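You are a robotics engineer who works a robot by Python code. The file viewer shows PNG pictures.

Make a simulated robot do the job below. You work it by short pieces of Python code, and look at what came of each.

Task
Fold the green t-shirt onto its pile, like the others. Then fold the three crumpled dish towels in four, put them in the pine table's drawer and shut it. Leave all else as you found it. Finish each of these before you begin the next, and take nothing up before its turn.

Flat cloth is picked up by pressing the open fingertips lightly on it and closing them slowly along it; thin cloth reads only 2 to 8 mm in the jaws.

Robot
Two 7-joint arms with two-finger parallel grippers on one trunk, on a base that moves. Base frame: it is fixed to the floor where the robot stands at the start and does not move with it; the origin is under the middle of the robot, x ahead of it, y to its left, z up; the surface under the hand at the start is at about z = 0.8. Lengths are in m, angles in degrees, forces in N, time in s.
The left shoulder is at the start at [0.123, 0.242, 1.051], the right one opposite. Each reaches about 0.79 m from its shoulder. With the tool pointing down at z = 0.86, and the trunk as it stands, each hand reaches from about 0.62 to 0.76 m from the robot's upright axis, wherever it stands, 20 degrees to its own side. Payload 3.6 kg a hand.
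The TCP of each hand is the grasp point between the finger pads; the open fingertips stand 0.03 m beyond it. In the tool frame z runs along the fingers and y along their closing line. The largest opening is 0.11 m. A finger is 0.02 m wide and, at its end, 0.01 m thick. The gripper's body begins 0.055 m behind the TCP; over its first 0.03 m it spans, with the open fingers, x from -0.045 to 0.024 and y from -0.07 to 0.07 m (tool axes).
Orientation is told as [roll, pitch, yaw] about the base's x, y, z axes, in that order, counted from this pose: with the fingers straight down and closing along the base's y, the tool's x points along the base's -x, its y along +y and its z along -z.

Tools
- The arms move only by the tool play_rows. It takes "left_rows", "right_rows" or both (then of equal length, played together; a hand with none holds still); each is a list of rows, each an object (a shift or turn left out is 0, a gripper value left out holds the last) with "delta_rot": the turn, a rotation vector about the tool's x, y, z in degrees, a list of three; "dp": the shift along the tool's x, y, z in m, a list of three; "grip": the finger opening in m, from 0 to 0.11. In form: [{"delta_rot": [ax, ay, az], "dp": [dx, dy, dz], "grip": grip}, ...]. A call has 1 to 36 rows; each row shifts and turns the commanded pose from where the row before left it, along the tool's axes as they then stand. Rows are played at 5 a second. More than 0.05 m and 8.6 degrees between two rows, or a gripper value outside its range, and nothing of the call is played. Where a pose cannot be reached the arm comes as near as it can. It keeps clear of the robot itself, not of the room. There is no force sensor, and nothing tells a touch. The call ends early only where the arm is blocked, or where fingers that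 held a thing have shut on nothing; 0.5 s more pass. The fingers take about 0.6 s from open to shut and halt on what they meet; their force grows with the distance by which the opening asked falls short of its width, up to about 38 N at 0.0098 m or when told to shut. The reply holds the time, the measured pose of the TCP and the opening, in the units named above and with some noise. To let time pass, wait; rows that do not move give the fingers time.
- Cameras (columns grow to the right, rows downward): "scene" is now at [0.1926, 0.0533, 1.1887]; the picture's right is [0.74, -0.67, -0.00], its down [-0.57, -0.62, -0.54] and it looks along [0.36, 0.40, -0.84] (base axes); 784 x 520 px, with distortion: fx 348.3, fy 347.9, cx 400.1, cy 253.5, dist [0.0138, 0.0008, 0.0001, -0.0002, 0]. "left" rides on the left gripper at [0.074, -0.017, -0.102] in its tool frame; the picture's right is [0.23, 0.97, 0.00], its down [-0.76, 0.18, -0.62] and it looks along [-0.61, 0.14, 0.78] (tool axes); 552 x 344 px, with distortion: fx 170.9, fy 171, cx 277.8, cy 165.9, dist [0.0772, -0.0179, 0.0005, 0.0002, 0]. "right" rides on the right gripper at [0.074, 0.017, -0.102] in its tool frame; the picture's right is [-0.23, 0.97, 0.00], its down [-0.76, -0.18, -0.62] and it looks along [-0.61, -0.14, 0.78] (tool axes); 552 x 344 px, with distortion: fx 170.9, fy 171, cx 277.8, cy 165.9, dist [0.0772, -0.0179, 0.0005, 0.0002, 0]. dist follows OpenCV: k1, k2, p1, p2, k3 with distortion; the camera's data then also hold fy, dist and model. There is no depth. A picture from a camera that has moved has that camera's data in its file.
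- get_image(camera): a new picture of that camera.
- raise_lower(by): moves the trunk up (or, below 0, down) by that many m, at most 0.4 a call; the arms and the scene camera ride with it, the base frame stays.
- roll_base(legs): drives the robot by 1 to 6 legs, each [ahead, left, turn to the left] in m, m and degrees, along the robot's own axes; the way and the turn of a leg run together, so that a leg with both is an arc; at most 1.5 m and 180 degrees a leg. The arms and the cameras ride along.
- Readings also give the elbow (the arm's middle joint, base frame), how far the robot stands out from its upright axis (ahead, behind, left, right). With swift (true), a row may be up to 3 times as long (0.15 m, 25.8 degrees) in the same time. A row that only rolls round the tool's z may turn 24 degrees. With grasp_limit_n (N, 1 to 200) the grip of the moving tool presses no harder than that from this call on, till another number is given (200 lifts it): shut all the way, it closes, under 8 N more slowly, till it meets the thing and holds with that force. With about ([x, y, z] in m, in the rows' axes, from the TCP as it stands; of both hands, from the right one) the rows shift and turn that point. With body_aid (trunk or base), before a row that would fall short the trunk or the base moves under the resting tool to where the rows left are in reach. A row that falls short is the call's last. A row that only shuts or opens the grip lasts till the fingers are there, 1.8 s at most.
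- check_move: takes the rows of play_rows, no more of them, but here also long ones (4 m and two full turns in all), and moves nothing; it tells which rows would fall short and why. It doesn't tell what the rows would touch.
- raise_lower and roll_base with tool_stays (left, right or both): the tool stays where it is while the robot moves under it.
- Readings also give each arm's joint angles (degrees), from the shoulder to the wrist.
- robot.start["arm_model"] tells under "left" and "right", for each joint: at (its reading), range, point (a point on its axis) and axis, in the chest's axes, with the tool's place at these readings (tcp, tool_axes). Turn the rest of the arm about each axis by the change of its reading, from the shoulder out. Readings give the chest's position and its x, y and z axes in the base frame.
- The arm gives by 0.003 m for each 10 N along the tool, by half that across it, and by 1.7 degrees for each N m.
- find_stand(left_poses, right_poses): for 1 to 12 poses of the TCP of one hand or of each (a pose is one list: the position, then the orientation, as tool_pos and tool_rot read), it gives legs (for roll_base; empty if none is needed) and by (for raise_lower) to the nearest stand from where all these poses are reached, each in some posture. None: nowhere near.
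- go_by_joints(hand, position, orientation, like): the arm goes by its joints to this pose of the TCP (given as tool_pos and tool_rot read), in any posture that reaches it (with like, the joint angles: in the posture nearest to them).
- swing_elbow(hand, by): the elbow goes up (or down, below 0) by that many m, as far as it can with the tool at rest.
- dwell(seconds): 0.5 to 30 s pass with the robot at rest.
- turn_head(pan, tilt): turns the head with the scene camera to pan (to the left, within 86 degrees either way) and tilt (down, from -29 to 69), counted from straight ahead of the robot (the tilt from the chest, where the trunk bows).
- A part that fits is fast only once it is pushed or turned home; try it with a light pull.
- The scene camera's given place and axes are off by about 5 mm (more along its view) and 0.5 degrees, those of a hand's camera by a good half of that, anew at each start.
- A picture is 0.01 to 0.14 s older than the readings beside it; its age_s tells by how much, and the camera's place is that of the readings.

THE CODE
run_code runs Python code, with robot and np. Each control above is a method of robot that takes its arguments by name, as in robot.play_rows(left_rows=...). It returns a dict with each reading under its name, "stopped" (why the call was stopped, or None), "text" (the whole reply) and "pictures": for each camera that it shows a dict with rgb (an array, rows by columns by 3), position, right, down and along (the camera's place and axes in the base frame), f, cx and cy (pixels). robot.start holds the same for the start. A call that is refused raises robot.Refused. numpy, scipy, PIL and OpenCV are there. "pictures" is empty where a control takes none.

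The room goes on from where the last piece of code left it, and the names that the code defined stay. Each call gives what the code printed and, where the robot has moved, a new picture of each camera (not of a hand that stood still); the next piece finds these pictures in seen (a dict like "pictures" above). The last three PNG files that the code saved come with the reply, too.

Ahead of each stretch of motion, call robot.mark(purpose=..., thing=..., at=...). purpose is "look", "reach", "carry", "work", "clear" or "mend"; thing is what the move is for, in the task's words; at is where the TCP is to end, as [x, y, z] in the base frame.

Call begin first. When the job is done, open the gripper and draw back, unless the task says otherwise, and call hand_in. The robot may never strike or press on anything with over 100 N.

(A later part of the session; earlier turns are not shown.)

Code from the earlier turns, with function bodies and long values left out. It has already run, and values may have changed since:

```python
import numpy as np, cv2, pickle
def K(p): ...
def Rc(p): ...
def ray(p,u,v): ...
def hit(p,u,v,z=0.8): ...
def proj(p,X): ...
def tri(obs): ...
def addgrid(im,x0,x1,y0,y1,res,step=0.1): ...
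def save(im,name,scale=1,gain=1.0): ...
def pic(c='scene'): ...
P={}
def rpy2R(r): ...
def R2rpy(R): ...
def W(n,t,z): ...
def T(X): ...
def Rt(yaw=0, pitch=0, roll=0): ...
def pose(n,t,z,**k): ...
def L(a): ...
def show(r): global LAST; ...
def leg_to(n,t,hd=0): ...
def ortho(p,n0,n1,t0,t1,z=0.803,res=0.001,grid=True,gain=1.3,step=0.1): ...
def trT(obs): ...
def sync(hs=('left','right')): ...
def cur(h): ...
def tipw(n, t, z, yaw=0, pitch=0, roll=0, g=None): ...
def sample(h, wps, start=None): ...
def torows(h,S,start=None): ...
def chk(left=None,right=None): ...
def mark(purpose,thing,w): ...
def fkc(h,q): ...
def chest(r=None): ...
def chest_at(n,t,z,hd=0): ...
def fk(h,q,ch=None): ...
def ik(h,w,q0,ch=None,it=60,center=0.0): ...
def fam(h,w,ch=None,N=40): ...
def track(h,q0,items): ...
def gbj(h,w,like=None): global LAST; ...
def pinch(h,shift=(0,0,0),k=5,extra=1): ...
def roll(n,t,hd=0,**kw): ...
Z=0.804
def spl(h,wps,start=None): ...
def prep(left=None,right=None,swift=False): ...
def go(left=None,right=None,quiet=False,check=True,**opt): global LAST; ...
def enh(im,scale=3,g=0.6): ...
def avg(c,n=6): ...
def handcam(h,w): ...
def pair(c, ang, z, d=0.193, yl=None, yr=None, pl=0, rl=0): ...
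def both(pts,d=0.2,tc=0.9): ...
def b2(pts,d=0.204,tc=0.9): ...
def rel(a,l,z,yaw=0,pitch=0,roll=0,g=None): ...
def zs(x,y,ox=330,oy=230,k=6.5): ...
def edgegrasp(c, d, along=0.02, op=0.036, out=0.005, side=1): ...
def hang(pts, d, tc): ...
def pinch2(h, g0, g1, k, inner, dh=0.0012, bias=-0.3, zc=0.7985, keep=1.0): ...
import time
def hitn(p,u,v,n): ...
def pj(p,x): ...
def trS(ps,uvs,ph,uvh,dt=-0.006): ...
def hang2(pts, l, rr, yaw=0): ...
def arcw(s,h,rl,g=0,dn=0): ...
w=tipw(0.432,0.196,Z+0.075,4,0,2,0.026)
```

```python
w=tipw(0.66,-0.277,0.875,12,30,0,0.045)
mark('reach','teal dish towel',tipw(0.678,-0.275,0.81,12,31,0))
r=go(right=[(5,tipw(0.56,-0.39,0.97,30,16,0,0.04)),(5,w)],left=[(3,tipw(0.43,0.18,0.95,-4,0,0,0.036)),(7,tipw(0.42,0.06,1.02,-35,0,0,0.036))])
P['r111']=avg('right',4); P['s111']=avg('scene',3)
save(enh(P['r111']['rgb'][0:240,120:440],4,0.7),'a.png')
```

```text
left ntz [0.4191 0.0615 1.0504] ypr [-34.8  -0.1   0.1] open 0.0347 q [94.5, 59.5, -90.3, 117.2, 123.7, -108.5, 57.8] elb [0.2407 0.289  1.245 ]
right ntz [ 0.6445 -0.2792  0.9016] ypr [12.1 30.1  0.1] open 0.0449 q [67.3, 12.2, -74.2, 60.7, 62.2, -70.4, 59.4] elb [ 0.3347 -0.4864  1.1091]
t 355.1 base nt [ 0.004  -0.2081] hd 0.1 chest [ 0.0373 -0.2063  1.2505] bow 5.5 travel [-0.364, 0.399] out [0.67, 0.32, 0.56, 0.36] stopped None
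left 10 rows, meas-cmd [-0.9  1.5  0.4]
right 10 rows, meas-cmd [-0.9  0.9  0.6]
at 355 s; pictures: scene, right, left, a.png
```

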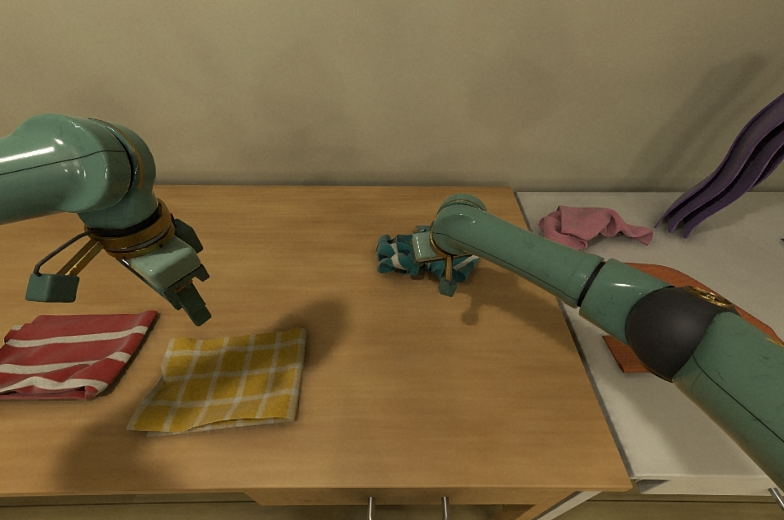

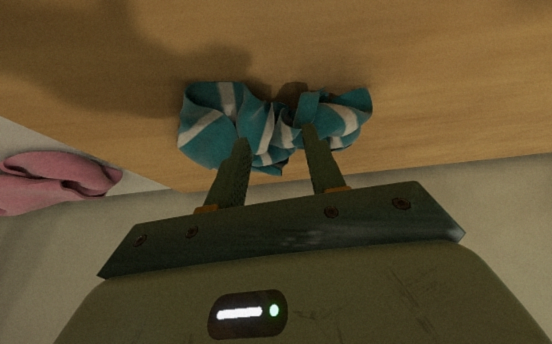

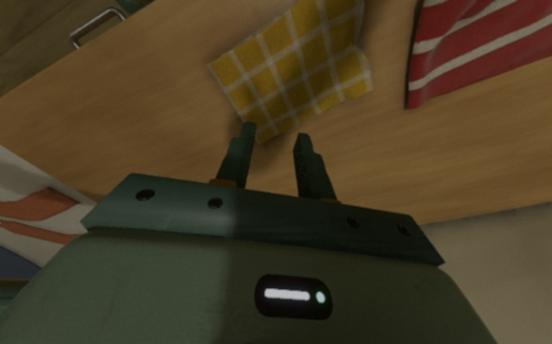

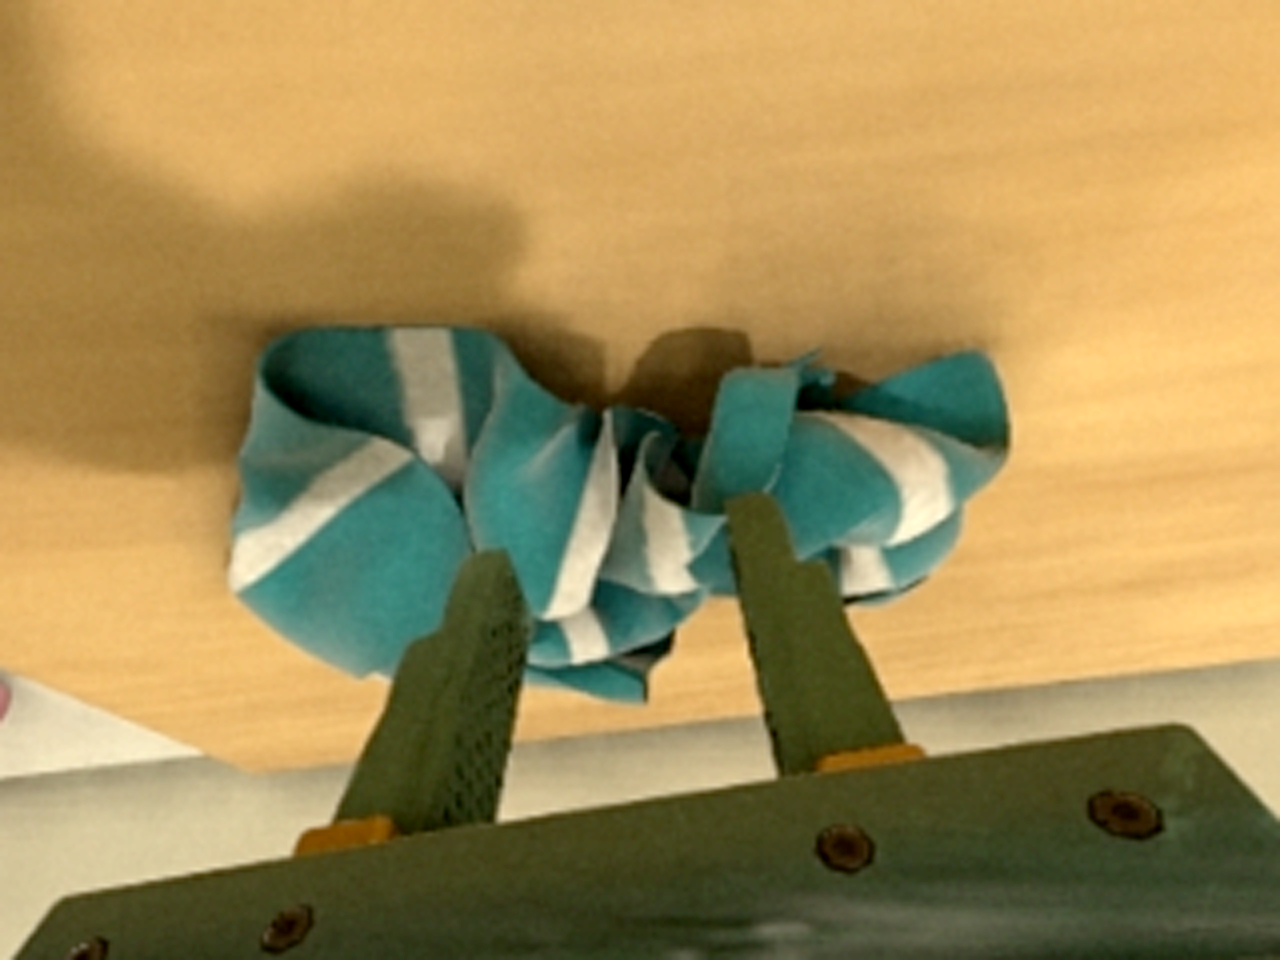

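```python
P['r111']=avg('right',14)
save(enh(P['r111']['rgb'][72:150,255:380],11,0.5),'a.png')
save(enh(P['s95']['rgb'][228:290,432:520],14,0.5),'b.png')
save(enh(P['r103']['rgb'][190:344,0:130],8,0.5),'c.png')
```

```text
at 355 s; pictures: a.png, b.png, c.png
```

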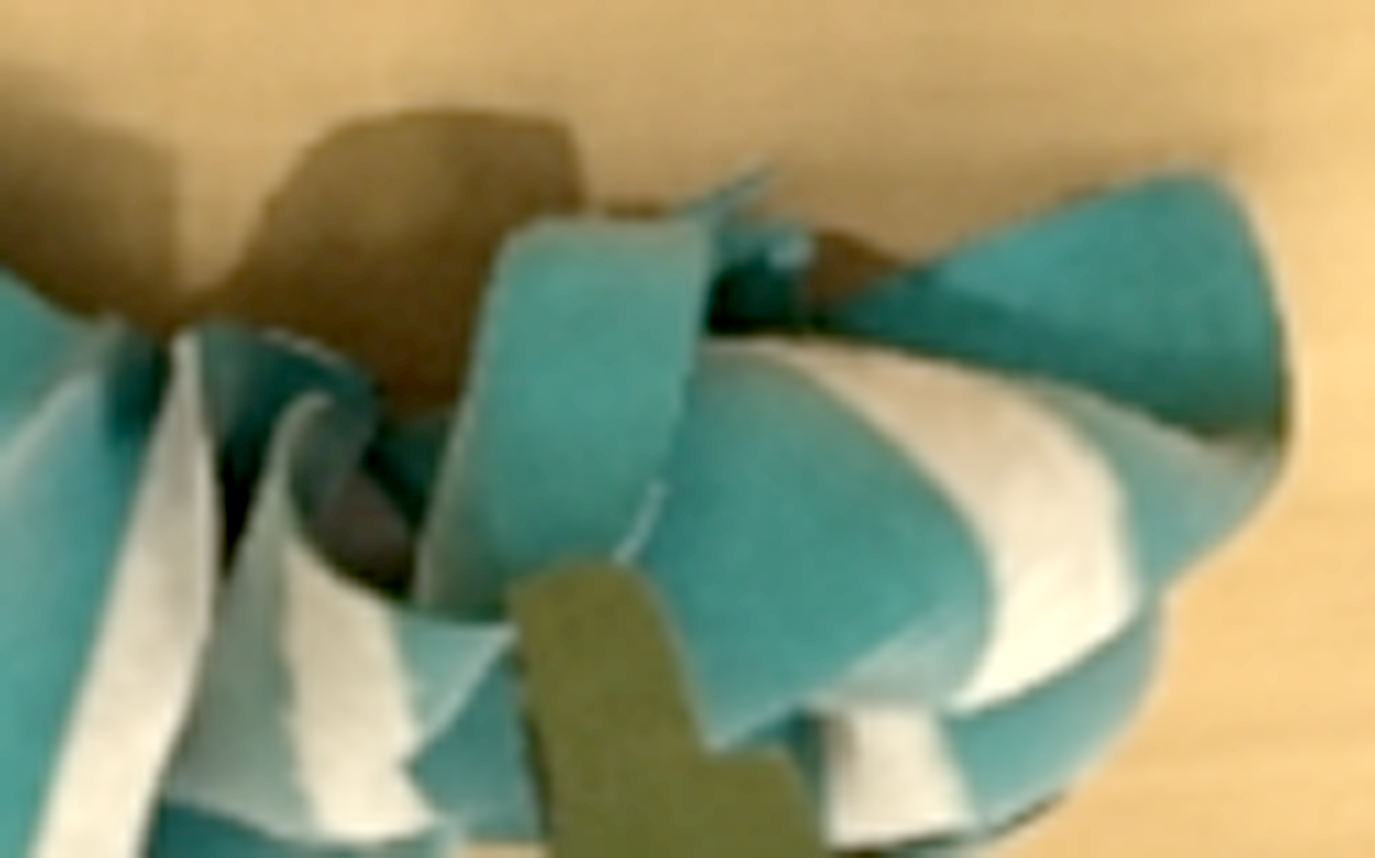

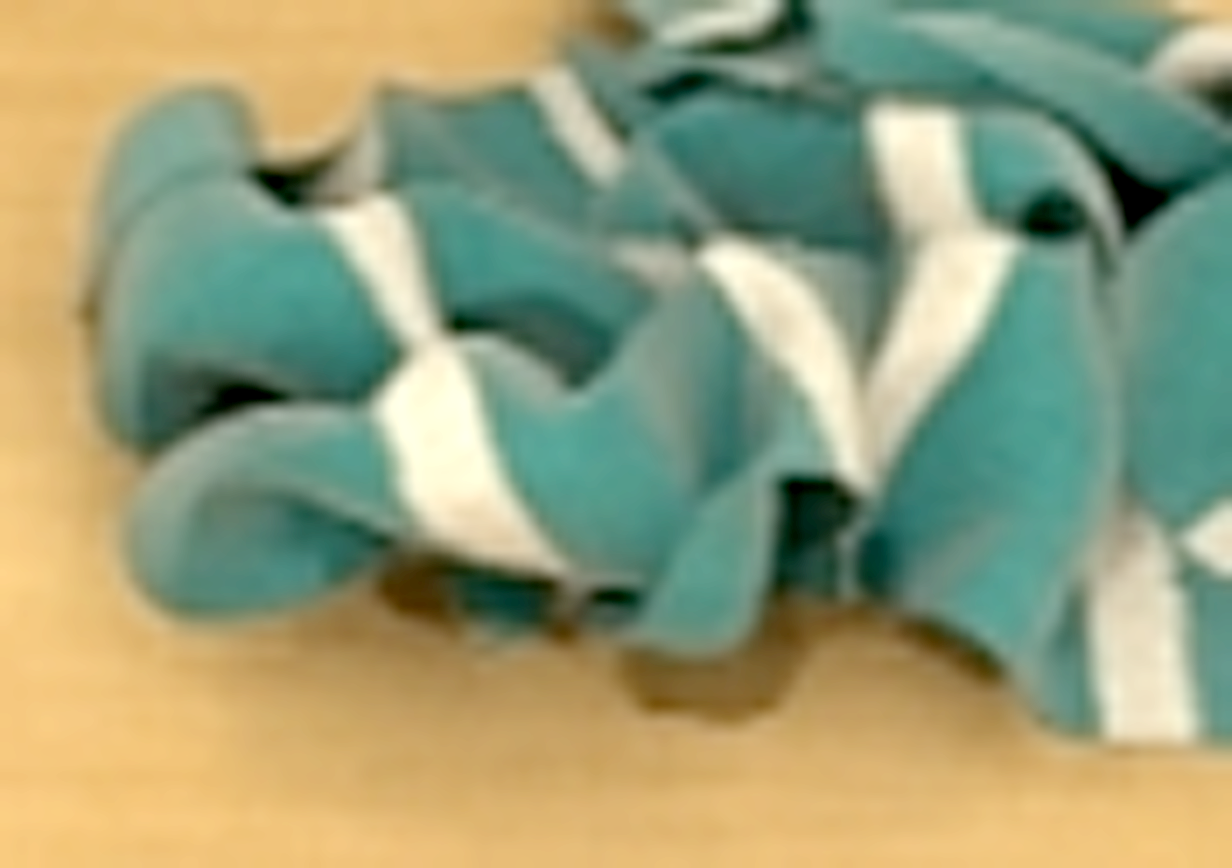

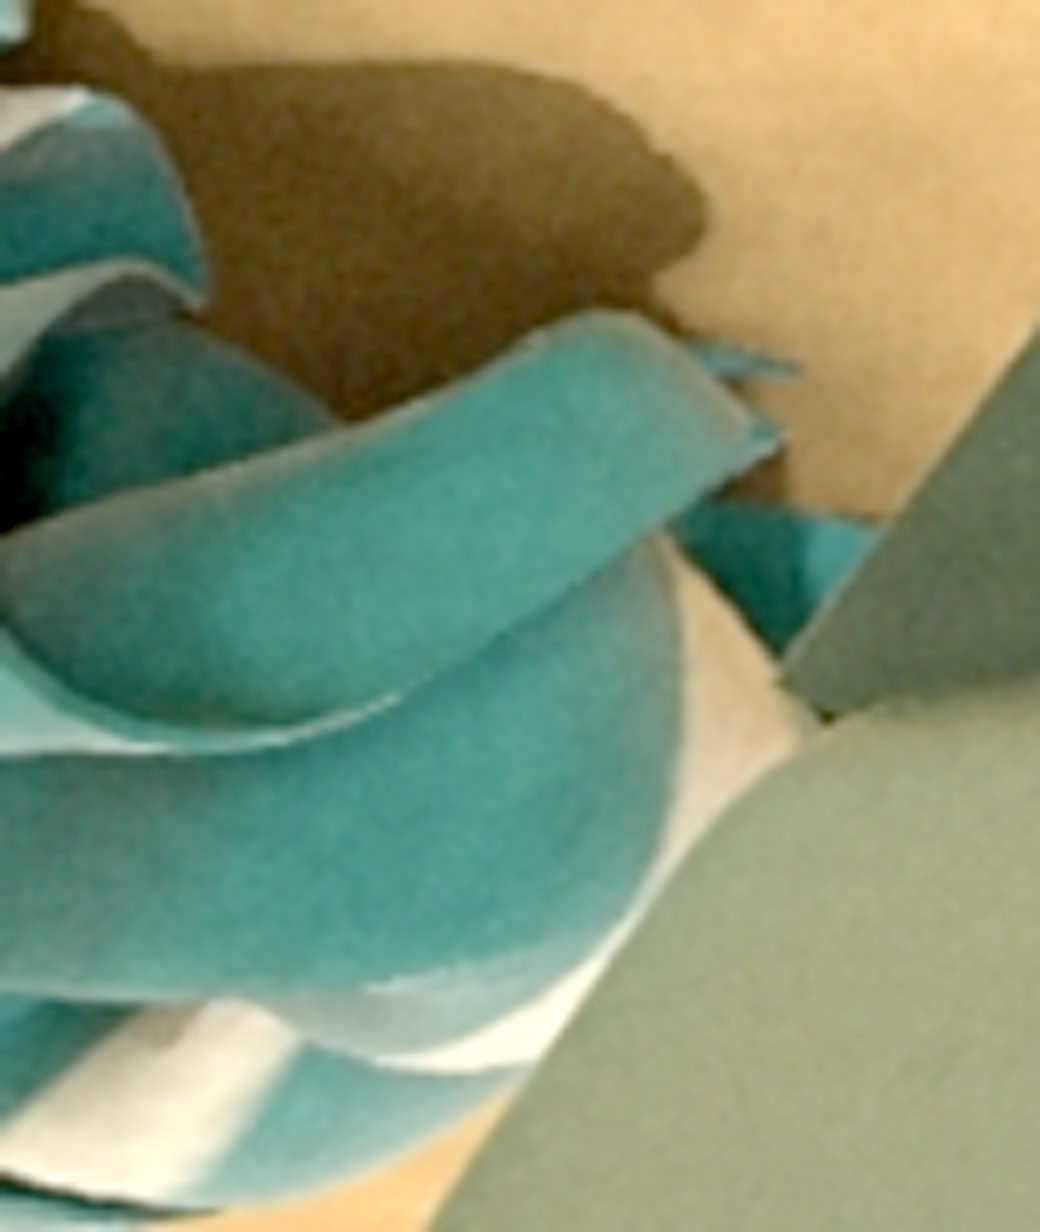

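```python
w=tipw(0.688,-0.277,0.813,10,33,0,0.042)
mark('reach','teal dish towel',w)
r=go(right=[(2,tipw(0.672,-0.278,0.84,10,32,0,0.042)),(2,w)],quiet=True)
r=go(right=pinch('right',k=3),quiet=True); print(r['right_opening'])
if r['right_opening']>0.001:
    w=tipw(0.47,-0.385,1.245,25,0,0,0)
    mark('work','teal dish towel',w)
    r=go(right=[(3,tipw(0.655,-0.29,0.91,12,26,0,0)),(5,tipw(0.55,-0.34,1.11,18,10,0,0)),(4,w)])
P['r112']=avg('right',3); P['s112']=avg('scene',3)
save(enh(P['s112']['rgb'][80:420,340:660],4,0.6),'a.png')
```

```text
0.0022
left ntz [0.4193 0.0618 1.0501] ypr [-34.7  -0.1   0.1] open 0.0347 q [94.5, 59.5, -90.3, 117.2, 123.8, -108.5, 57.8] elb [0.2407 0.289  1.245 ]
right ntz [ 0.4699 -0.3833  1.2748] ypr [24.9 -0.  -0.1] open 0.0022 q [120.8, 34.3, -86.3, 88.7, 163.6, -137.8, 85.9] elb [ 0.3038 -0.6006  1.367 ]
t 361.6 base nt [ 0.0041 -0.208 ] hd 0.1 chest [ 0.0376 -0.2061  1.2502] bow 5.6 travel [-0.364, 0.399] out [0.52, 0.32, 0.56, 0.46] stopped None
right 13 rows, meas-cmd [-0.1  1.7 -0.2]
at 362 s; pictures: scene, right, a.png
```

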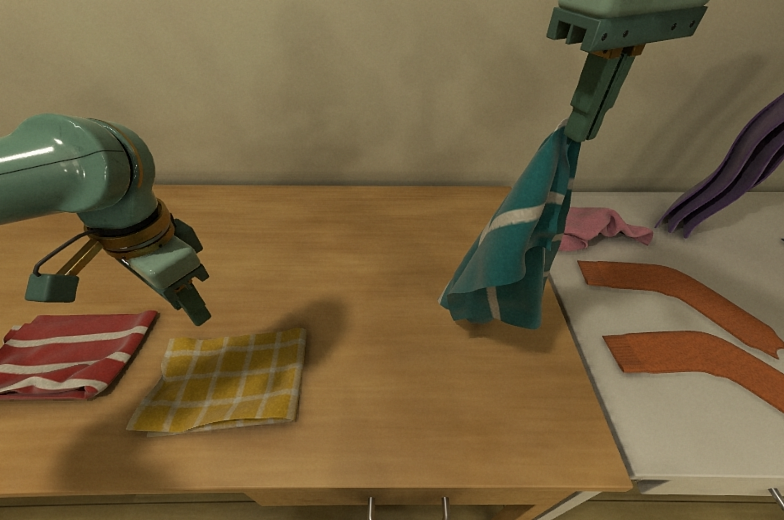

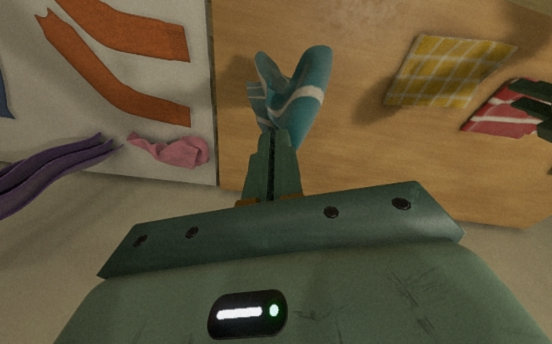

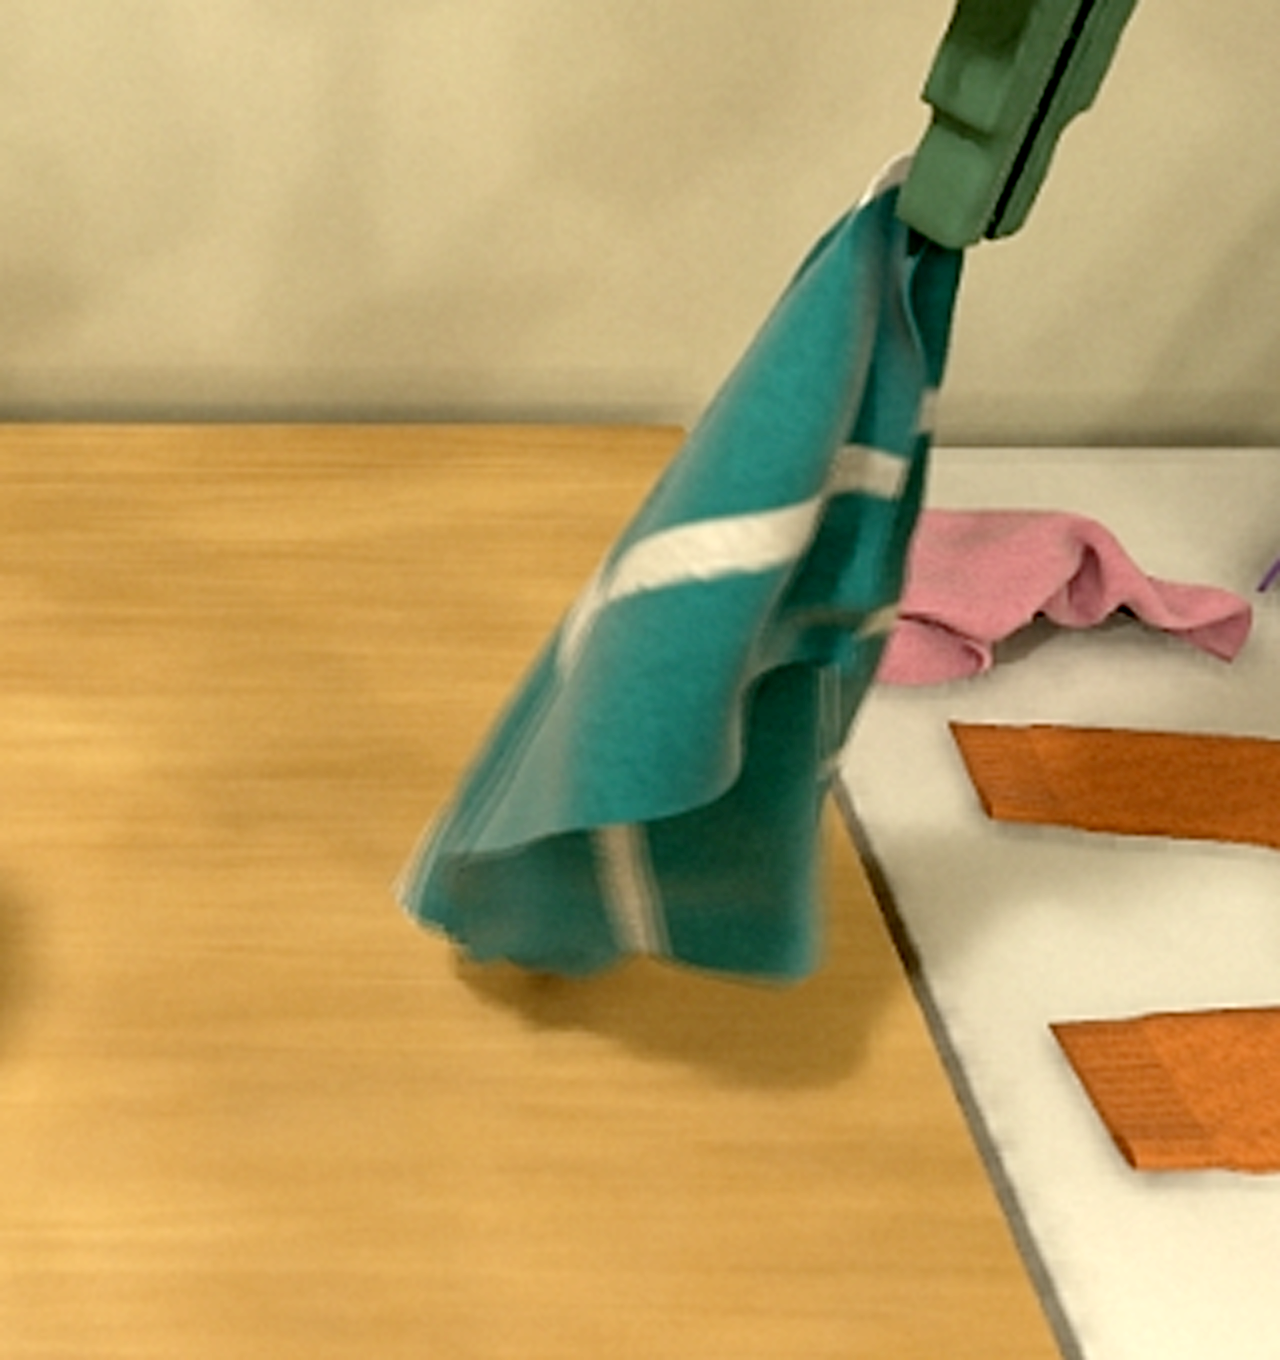

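```python
time.sleep(1.5)
P['r112']=avg('right',4); P['s112']=avg('scene',4); P['l112']=avg('left',4)
save(enh(P['s112']['rgb'][105:365,410:620],5,0.5),'a.png')
save(enh(P['r112']['rgb'][20:200,200:380],6,0.6),'b.png')
save(enh(P['l112']['rgb'][60:344,0:200],4,0.6),'c.png')
```

```text
at 365 s; pictures: a.png, b.png, c.png
```

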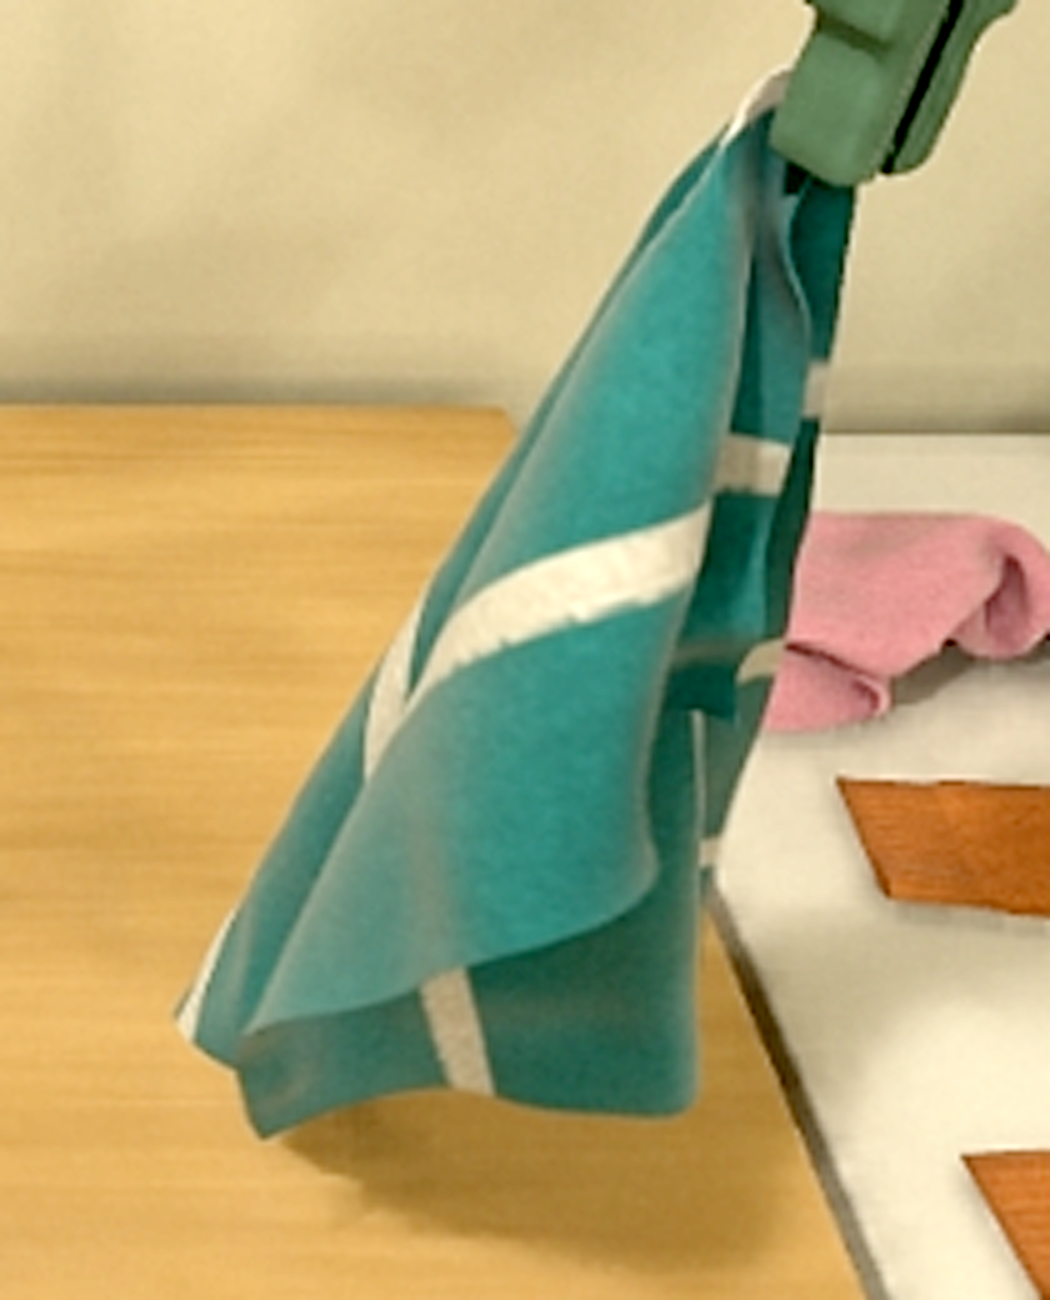

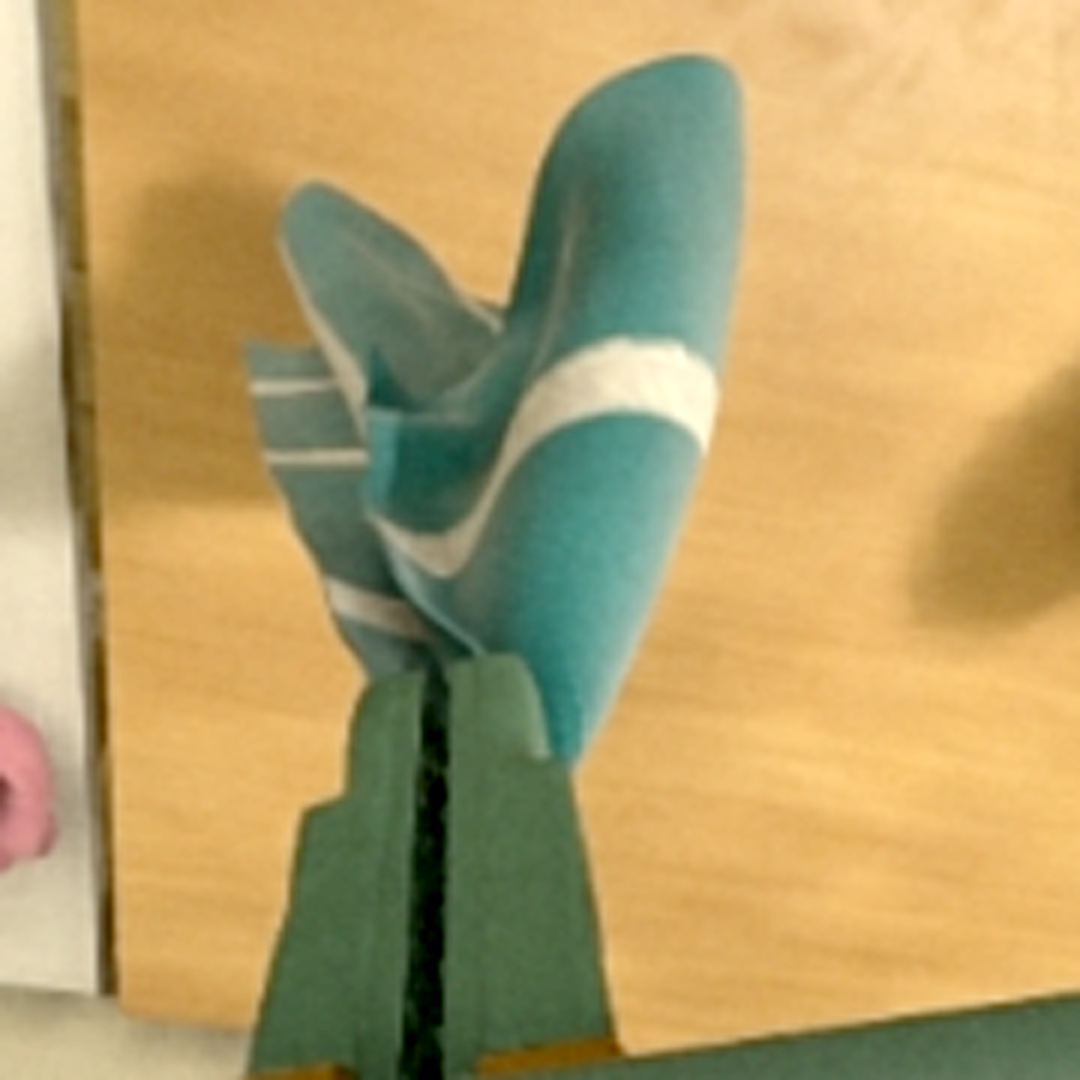

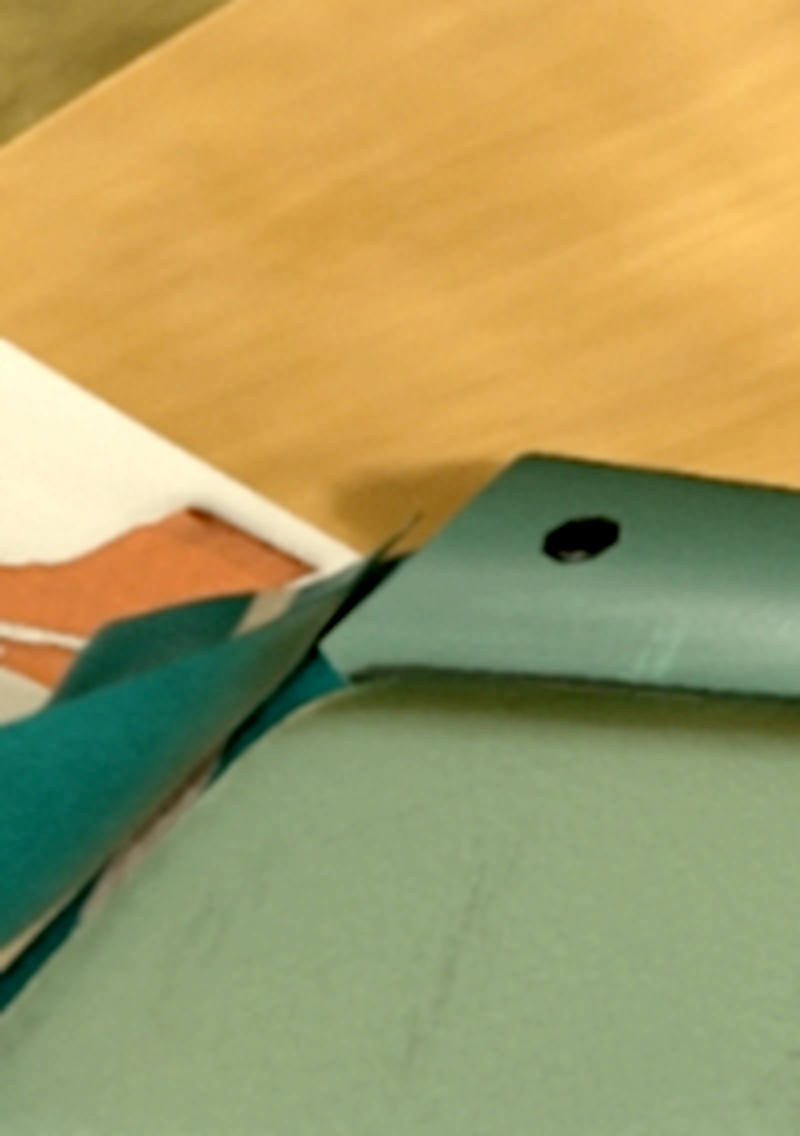

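```python
trS(P['s112'],(463,332.6),P['l112'],(105,187.5),dt=-0.012)
trS(P['s112'],(410+470/5,105+1090/5),P['l112'],(272/4,60+590/4),dt=-0.012)
trS(P['s112'],(557,248),P['r112'],(200+372/6,20+345/6))
trS(P['s112'],(410+690/5,105+1108/5),P['r112'],(200+305/6,20+185/6))
```

```text
[ 0.4616 -0.3239  0.8974] [array([-0. ,  0.2]), array([0.1, 0.2])]
[ 0.4619 -0.3867  0.9262] [array([-0.,  0.]), array([0., 0.])]
[ 0.4571 -0.4101  1.0999] [array([0.4, 0.2]), array([0.2, 0.3])]
[ 0.4493 -0.4463  0.9346] [array([0.6, 0.3]), array([0.3, 0.4])]
at 365 s; pictures: none, as the robot has not moved
```

```python
w=tipw(0.69,-0.435,0.92,20,26,0,0)
mark('work','teal dish towel',w)
r=go(right=[(3,tipw(0.468,-0.38,1.165,25,2,0,0)),(2,tipw(0.51,-0.39,1.105,24,7,0,0)),(3,tipw(0.60,-0.412,1.015,22,16,0,0)),(3,w)])
P['s113']=avg('scene',3); P['r113']=avg('right',3)
save(enh(P['s113']['rgb'][200:420,390:600],5,0.55),'a.png')
save(enh(P['r113']['rgb'][0:200,150:420],4,0.6),'b.png')
```

```text
left ntz [0.4195 0.0617 1.0501] ypr [-34.7  -0.1   0.1] open 0.0347 q [94.4, 59.5, -90.3, 117.2, 123.7, -108.5, 57.8] elb [0.2407 0.289  1.245 ]
right ntz [ 0.6769 -0.4394  0.9463] ypr [20.  26.  -0.3] open 0.0022 q [70.1, 26.3, -63.1, 56.1, 81.2, -74.3, 26.1] elb [ 0.325  -0.5627  1.1358]
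t 367.7 base nt [ 0.004  -0.2081] hd 0.1 chest [ 0.0377 -0.2063  1.2506] bow 5.6 travel [-0.364, 0.399] out [0.7, 0.32, 0.56, 0.43] stopped None
right 11 rows, meas-cmd [-0.7  0.1 -0.7]
at 368 s; pictures: scene, right, a.png, b.png
```

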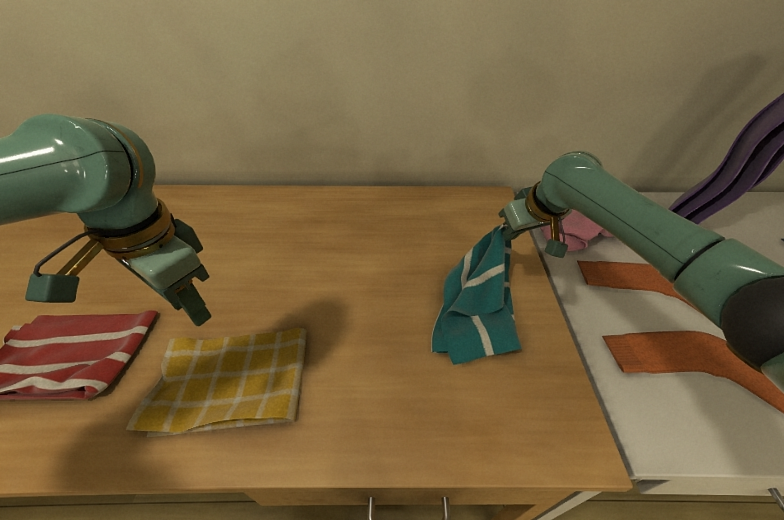

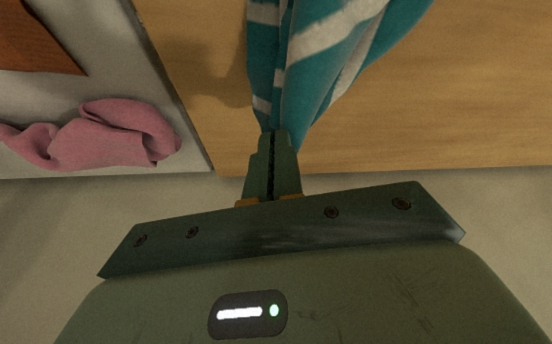

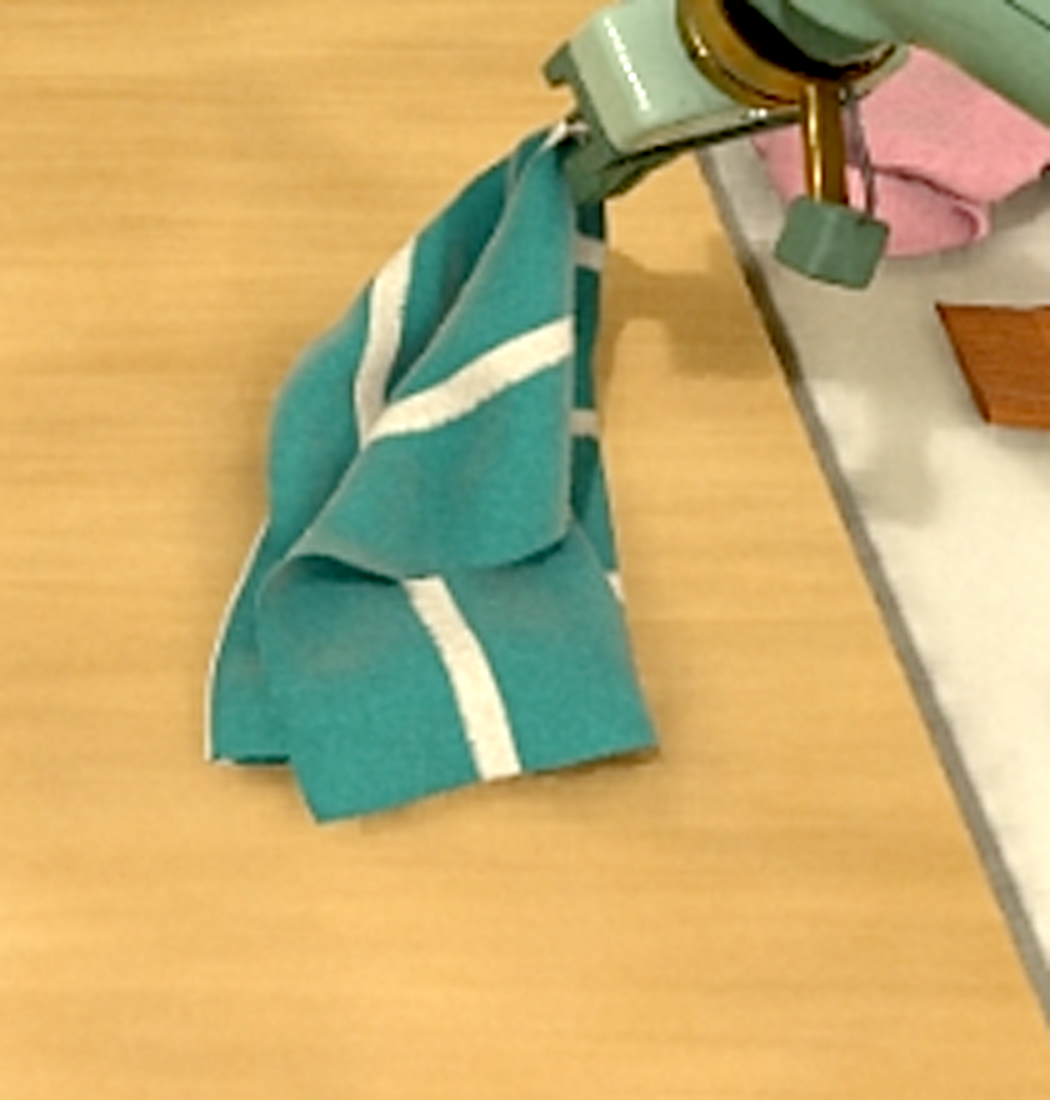

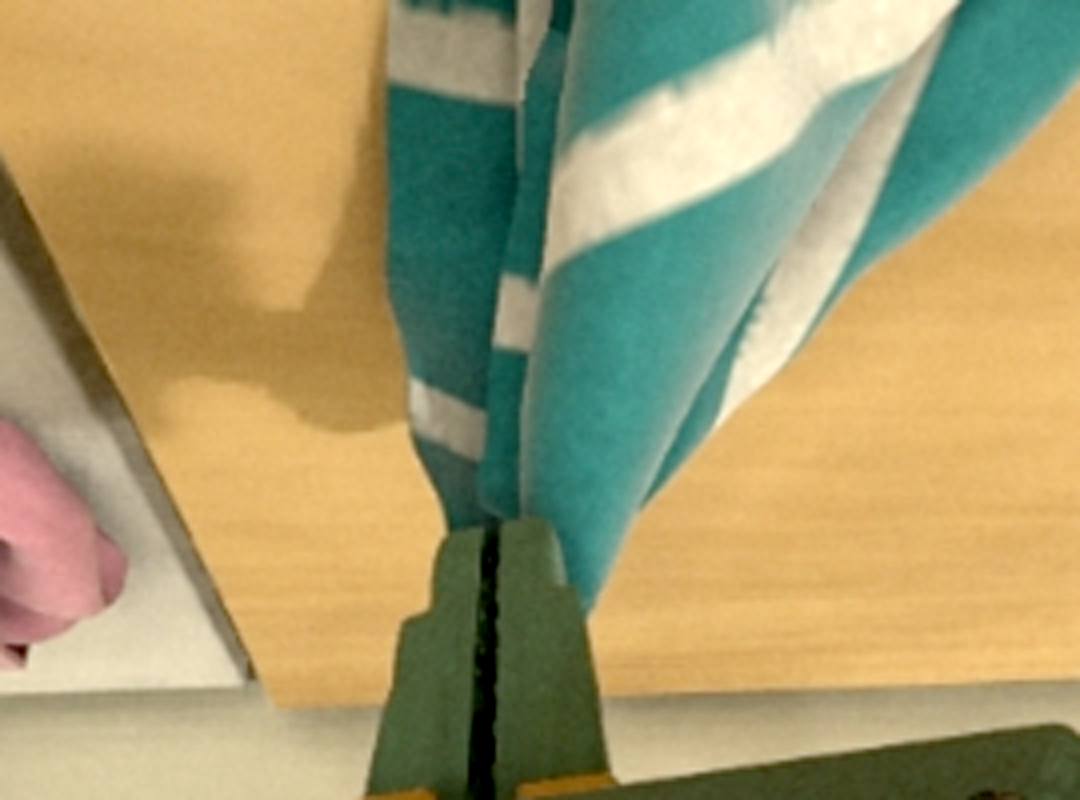

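```python
k1=T(hit(P['s113'],453.4,364.4,0.805)); k2=T(hit(P['s113'],490,355.5,0.805)); print(k1,k2)
g,yw,w_=edgegrasp((k1[0],k1[1]-0.012),k2[:2]-k1[:2],0.018,0.03,0.005,1); print(g,yw)
mark('clear','teal dish towel',[0.45,-0.54,1.05])
r=go(right=[(3,tipw(0.695,-0.437,0.905,20,26,0,0.036)),(3,tipw(0.65,-0.46,0.975,30,18,0,0.036)),(7,tipw(0.45,-0.54,1.02,60,0,0,0.036))],
     left=[(3,tipw(0.425,0.03,1.01,-40,0,0,0.033)),(10,tipw(g[0],g[1]+0.09,0.88,yw,0,0,0.03))])
mark('reach','teal dish towel',tipw(g[0],g[1],0.88))
r=roll(0.0,-0.298)
P['s114']=avg('scene',3); P['l114']=avg('left',5)
save(enh(P['l114']['rgb'][0:240,120:440],4,0.7),'a.png')
save(ortho(P['l114'],0.39,0.55,-0.42,-0.25,0.804,0.0002,step=0.02,gain=2.2),'b.png')
```

```text
[ 0.4527 -0.305   0.805 ] [ 0.4708 -0.3758  0.805 ]
[ 0.4669 -0.3319] -75.7029449305194
left ntz [ 0.466  -0.242   0.9109] ypr [-75.7   0.2   0.1] open 0.0316 q [76.3, 3.0, -91.0, 74.0, 102.5, -99.5, 27.2] elb [0.3521 0.0218 1.1449]
right ntz [ 0.4489 -0.5407  1.0503] ypr [59.8 -0.  -0.2] open 0.0362 q [75.8, 62.5, -66.6, 107.7, 124.7, -121.4, 24.7] elb [ 0.2183 -0.7124  1.203 ]
t 371.5 base nt [ 0.004  -0.2081] hd 0.1 chest [ 0.0374 -0.2068  1.2506] bow 5.5 travel [-0.364, 0.399] out [0.53, 0.32, 0.3, 0.58] stopped None
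left 13 rows, meas-cmd [-0.9 -0.   0.9]
right 13 rows, meas-cmd [-1.1 -0.7  0.3]
left ntz [ 0.4619 -0.3311  0.9112] ypr [-75.8   0.3   0.1] open 0.0316 q [76.3, 3.0, -91.0, 74.0, 102.5, -99.5, 27.2] elb [ 0.3483 -0.0682  1.146 ]
right ntz [ 0.4441 -0.6292  1.0502] ypr [59.7 -0.  -0.2] open 0.0362 q [75.8, 62.4, -66.6, 107.6, 124.6, -121.4, 24.7] elb [ 0.2133 -0.8022  1.2032]
t 372.9 base nt [-0.0045 -0.2975] hd -0.2 chest [ 0.0329 -0.2952  1.2508] bow 5.5 travel [-0.364, 0.399] out [0.53, 0.32, 0.3, 0.58] stopped None
at 373 s; pictures: scene, right, left, a.png, b.png
```

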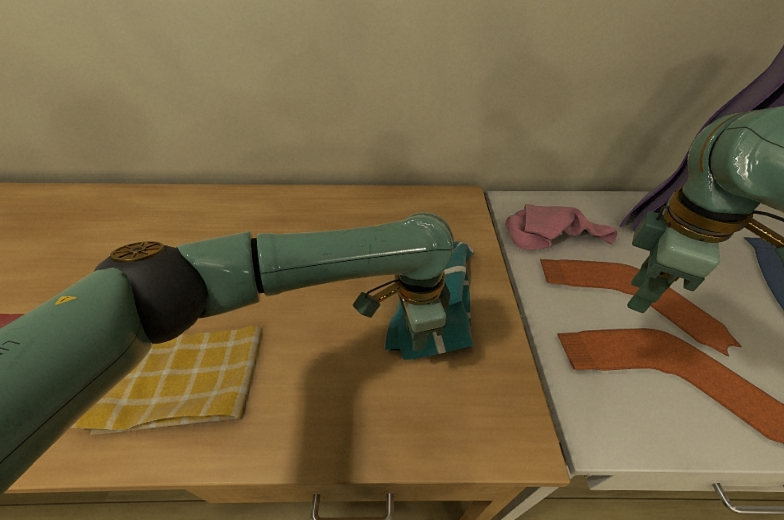

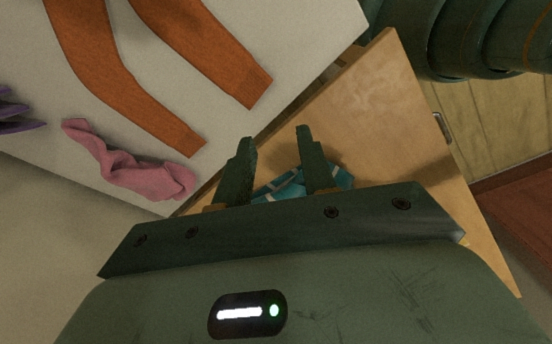

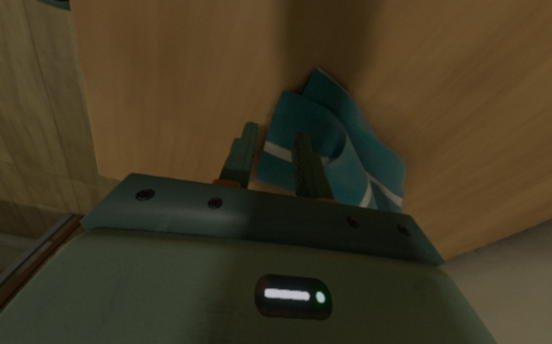

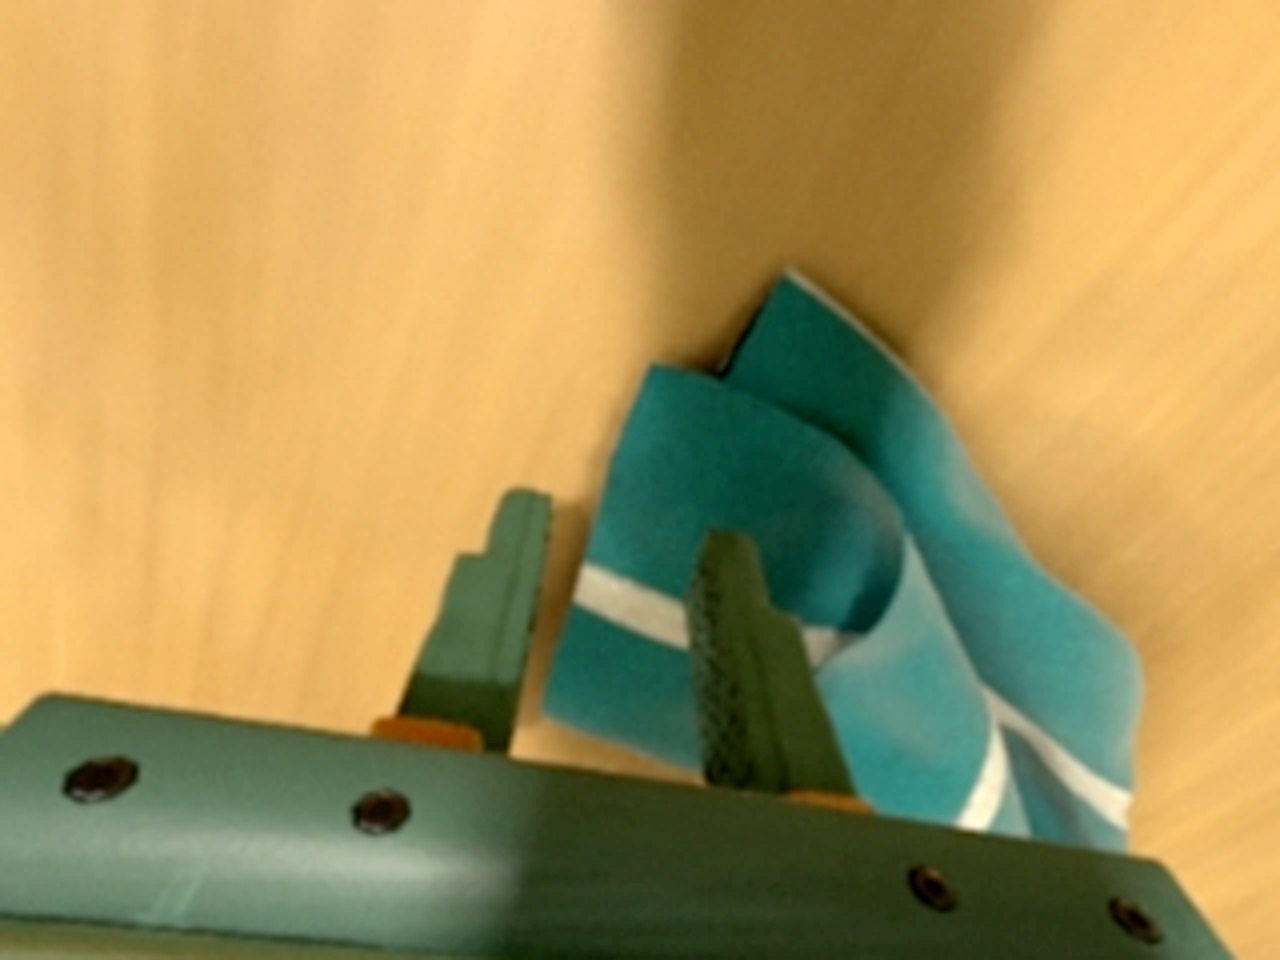

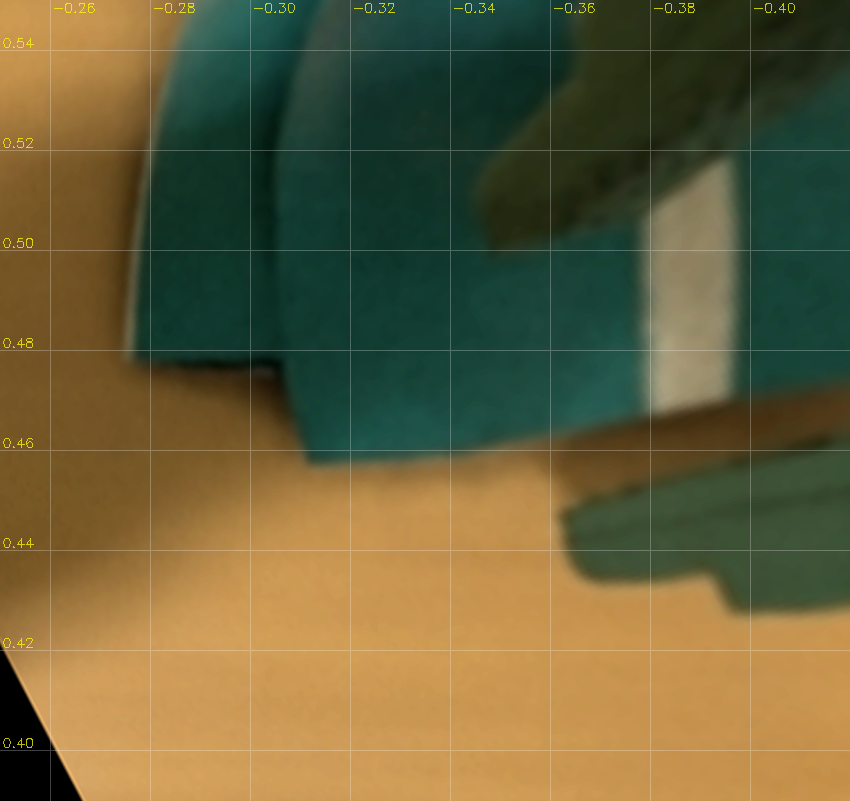

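```python
op=0.0275
rl=np.degrees(np.arctan(0.0015/(op+0.01)))-0.3
w=tipw(0.4645,-0.328,0.7985,-85,0,rl,op)
mark('reach','teal dish towel',w)
r=go(left=[(3,tipw(0.4645,-0.328,0.815,-84,0,rl,op)),(2,w)],quiet=True)
P['l115']=avg('left',2)
S=pinch2('left',op,0.0,5,+1,dh=0.0012,bias=-0.3,zc=0.798,keep=0.65); S=np.vstack([S,S[-1:]])
r=go(left=S,quiet=True); print(r['left_opening'])
if r['left_opening']>0.0007:
    w=tipw(0.47,-0.318,0.875,-86,0,0,0)
    mark('work','teal dish towel',w)
    r=go(left=[(3,w)])
P['l116']=avg('left',3); P['s116']=avg('scene',3)
save(enh(P['l115']['rgb'][0:240,120:440],3,0.7),'a.png')
save(enh(P['l116']['rgb'][0:240,120:440],3,0.7),'b.png')
```

```text
0.0015
left ntz [ 0.47   -0.3184  0.9047] ypr [-85.8  -0.3   0.1] open 0.0015 q [74.9, 4.3, -89.4, 73.1, 101.4, -100.5, 15.3] elb [ 0.346  -0.0602  1.1391]
right ntz [ 0.4439 -0.6304  1.0502] ypr [59.7 -0.  -0.2] open 0.0362 q [75.8, 62.4, -66.6, 107.6, 124.6, -121.4, 24.7] elb [ 0.2133 -0.8022  1.2032]
t 377.0 base nt [-0.0045 -0.2973] hd -0.2 chest [ 0.033  -0.2966  1.2509] bow 5.5 travel [-0.364, 0.399] out [0.53, 0.32, 0.3, 0.58] stopped None
left 3 rows, meas-cmd [-0.  -0.4 -0.3]
at 377 s; pictures: scene, left, a.png, b.png
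```

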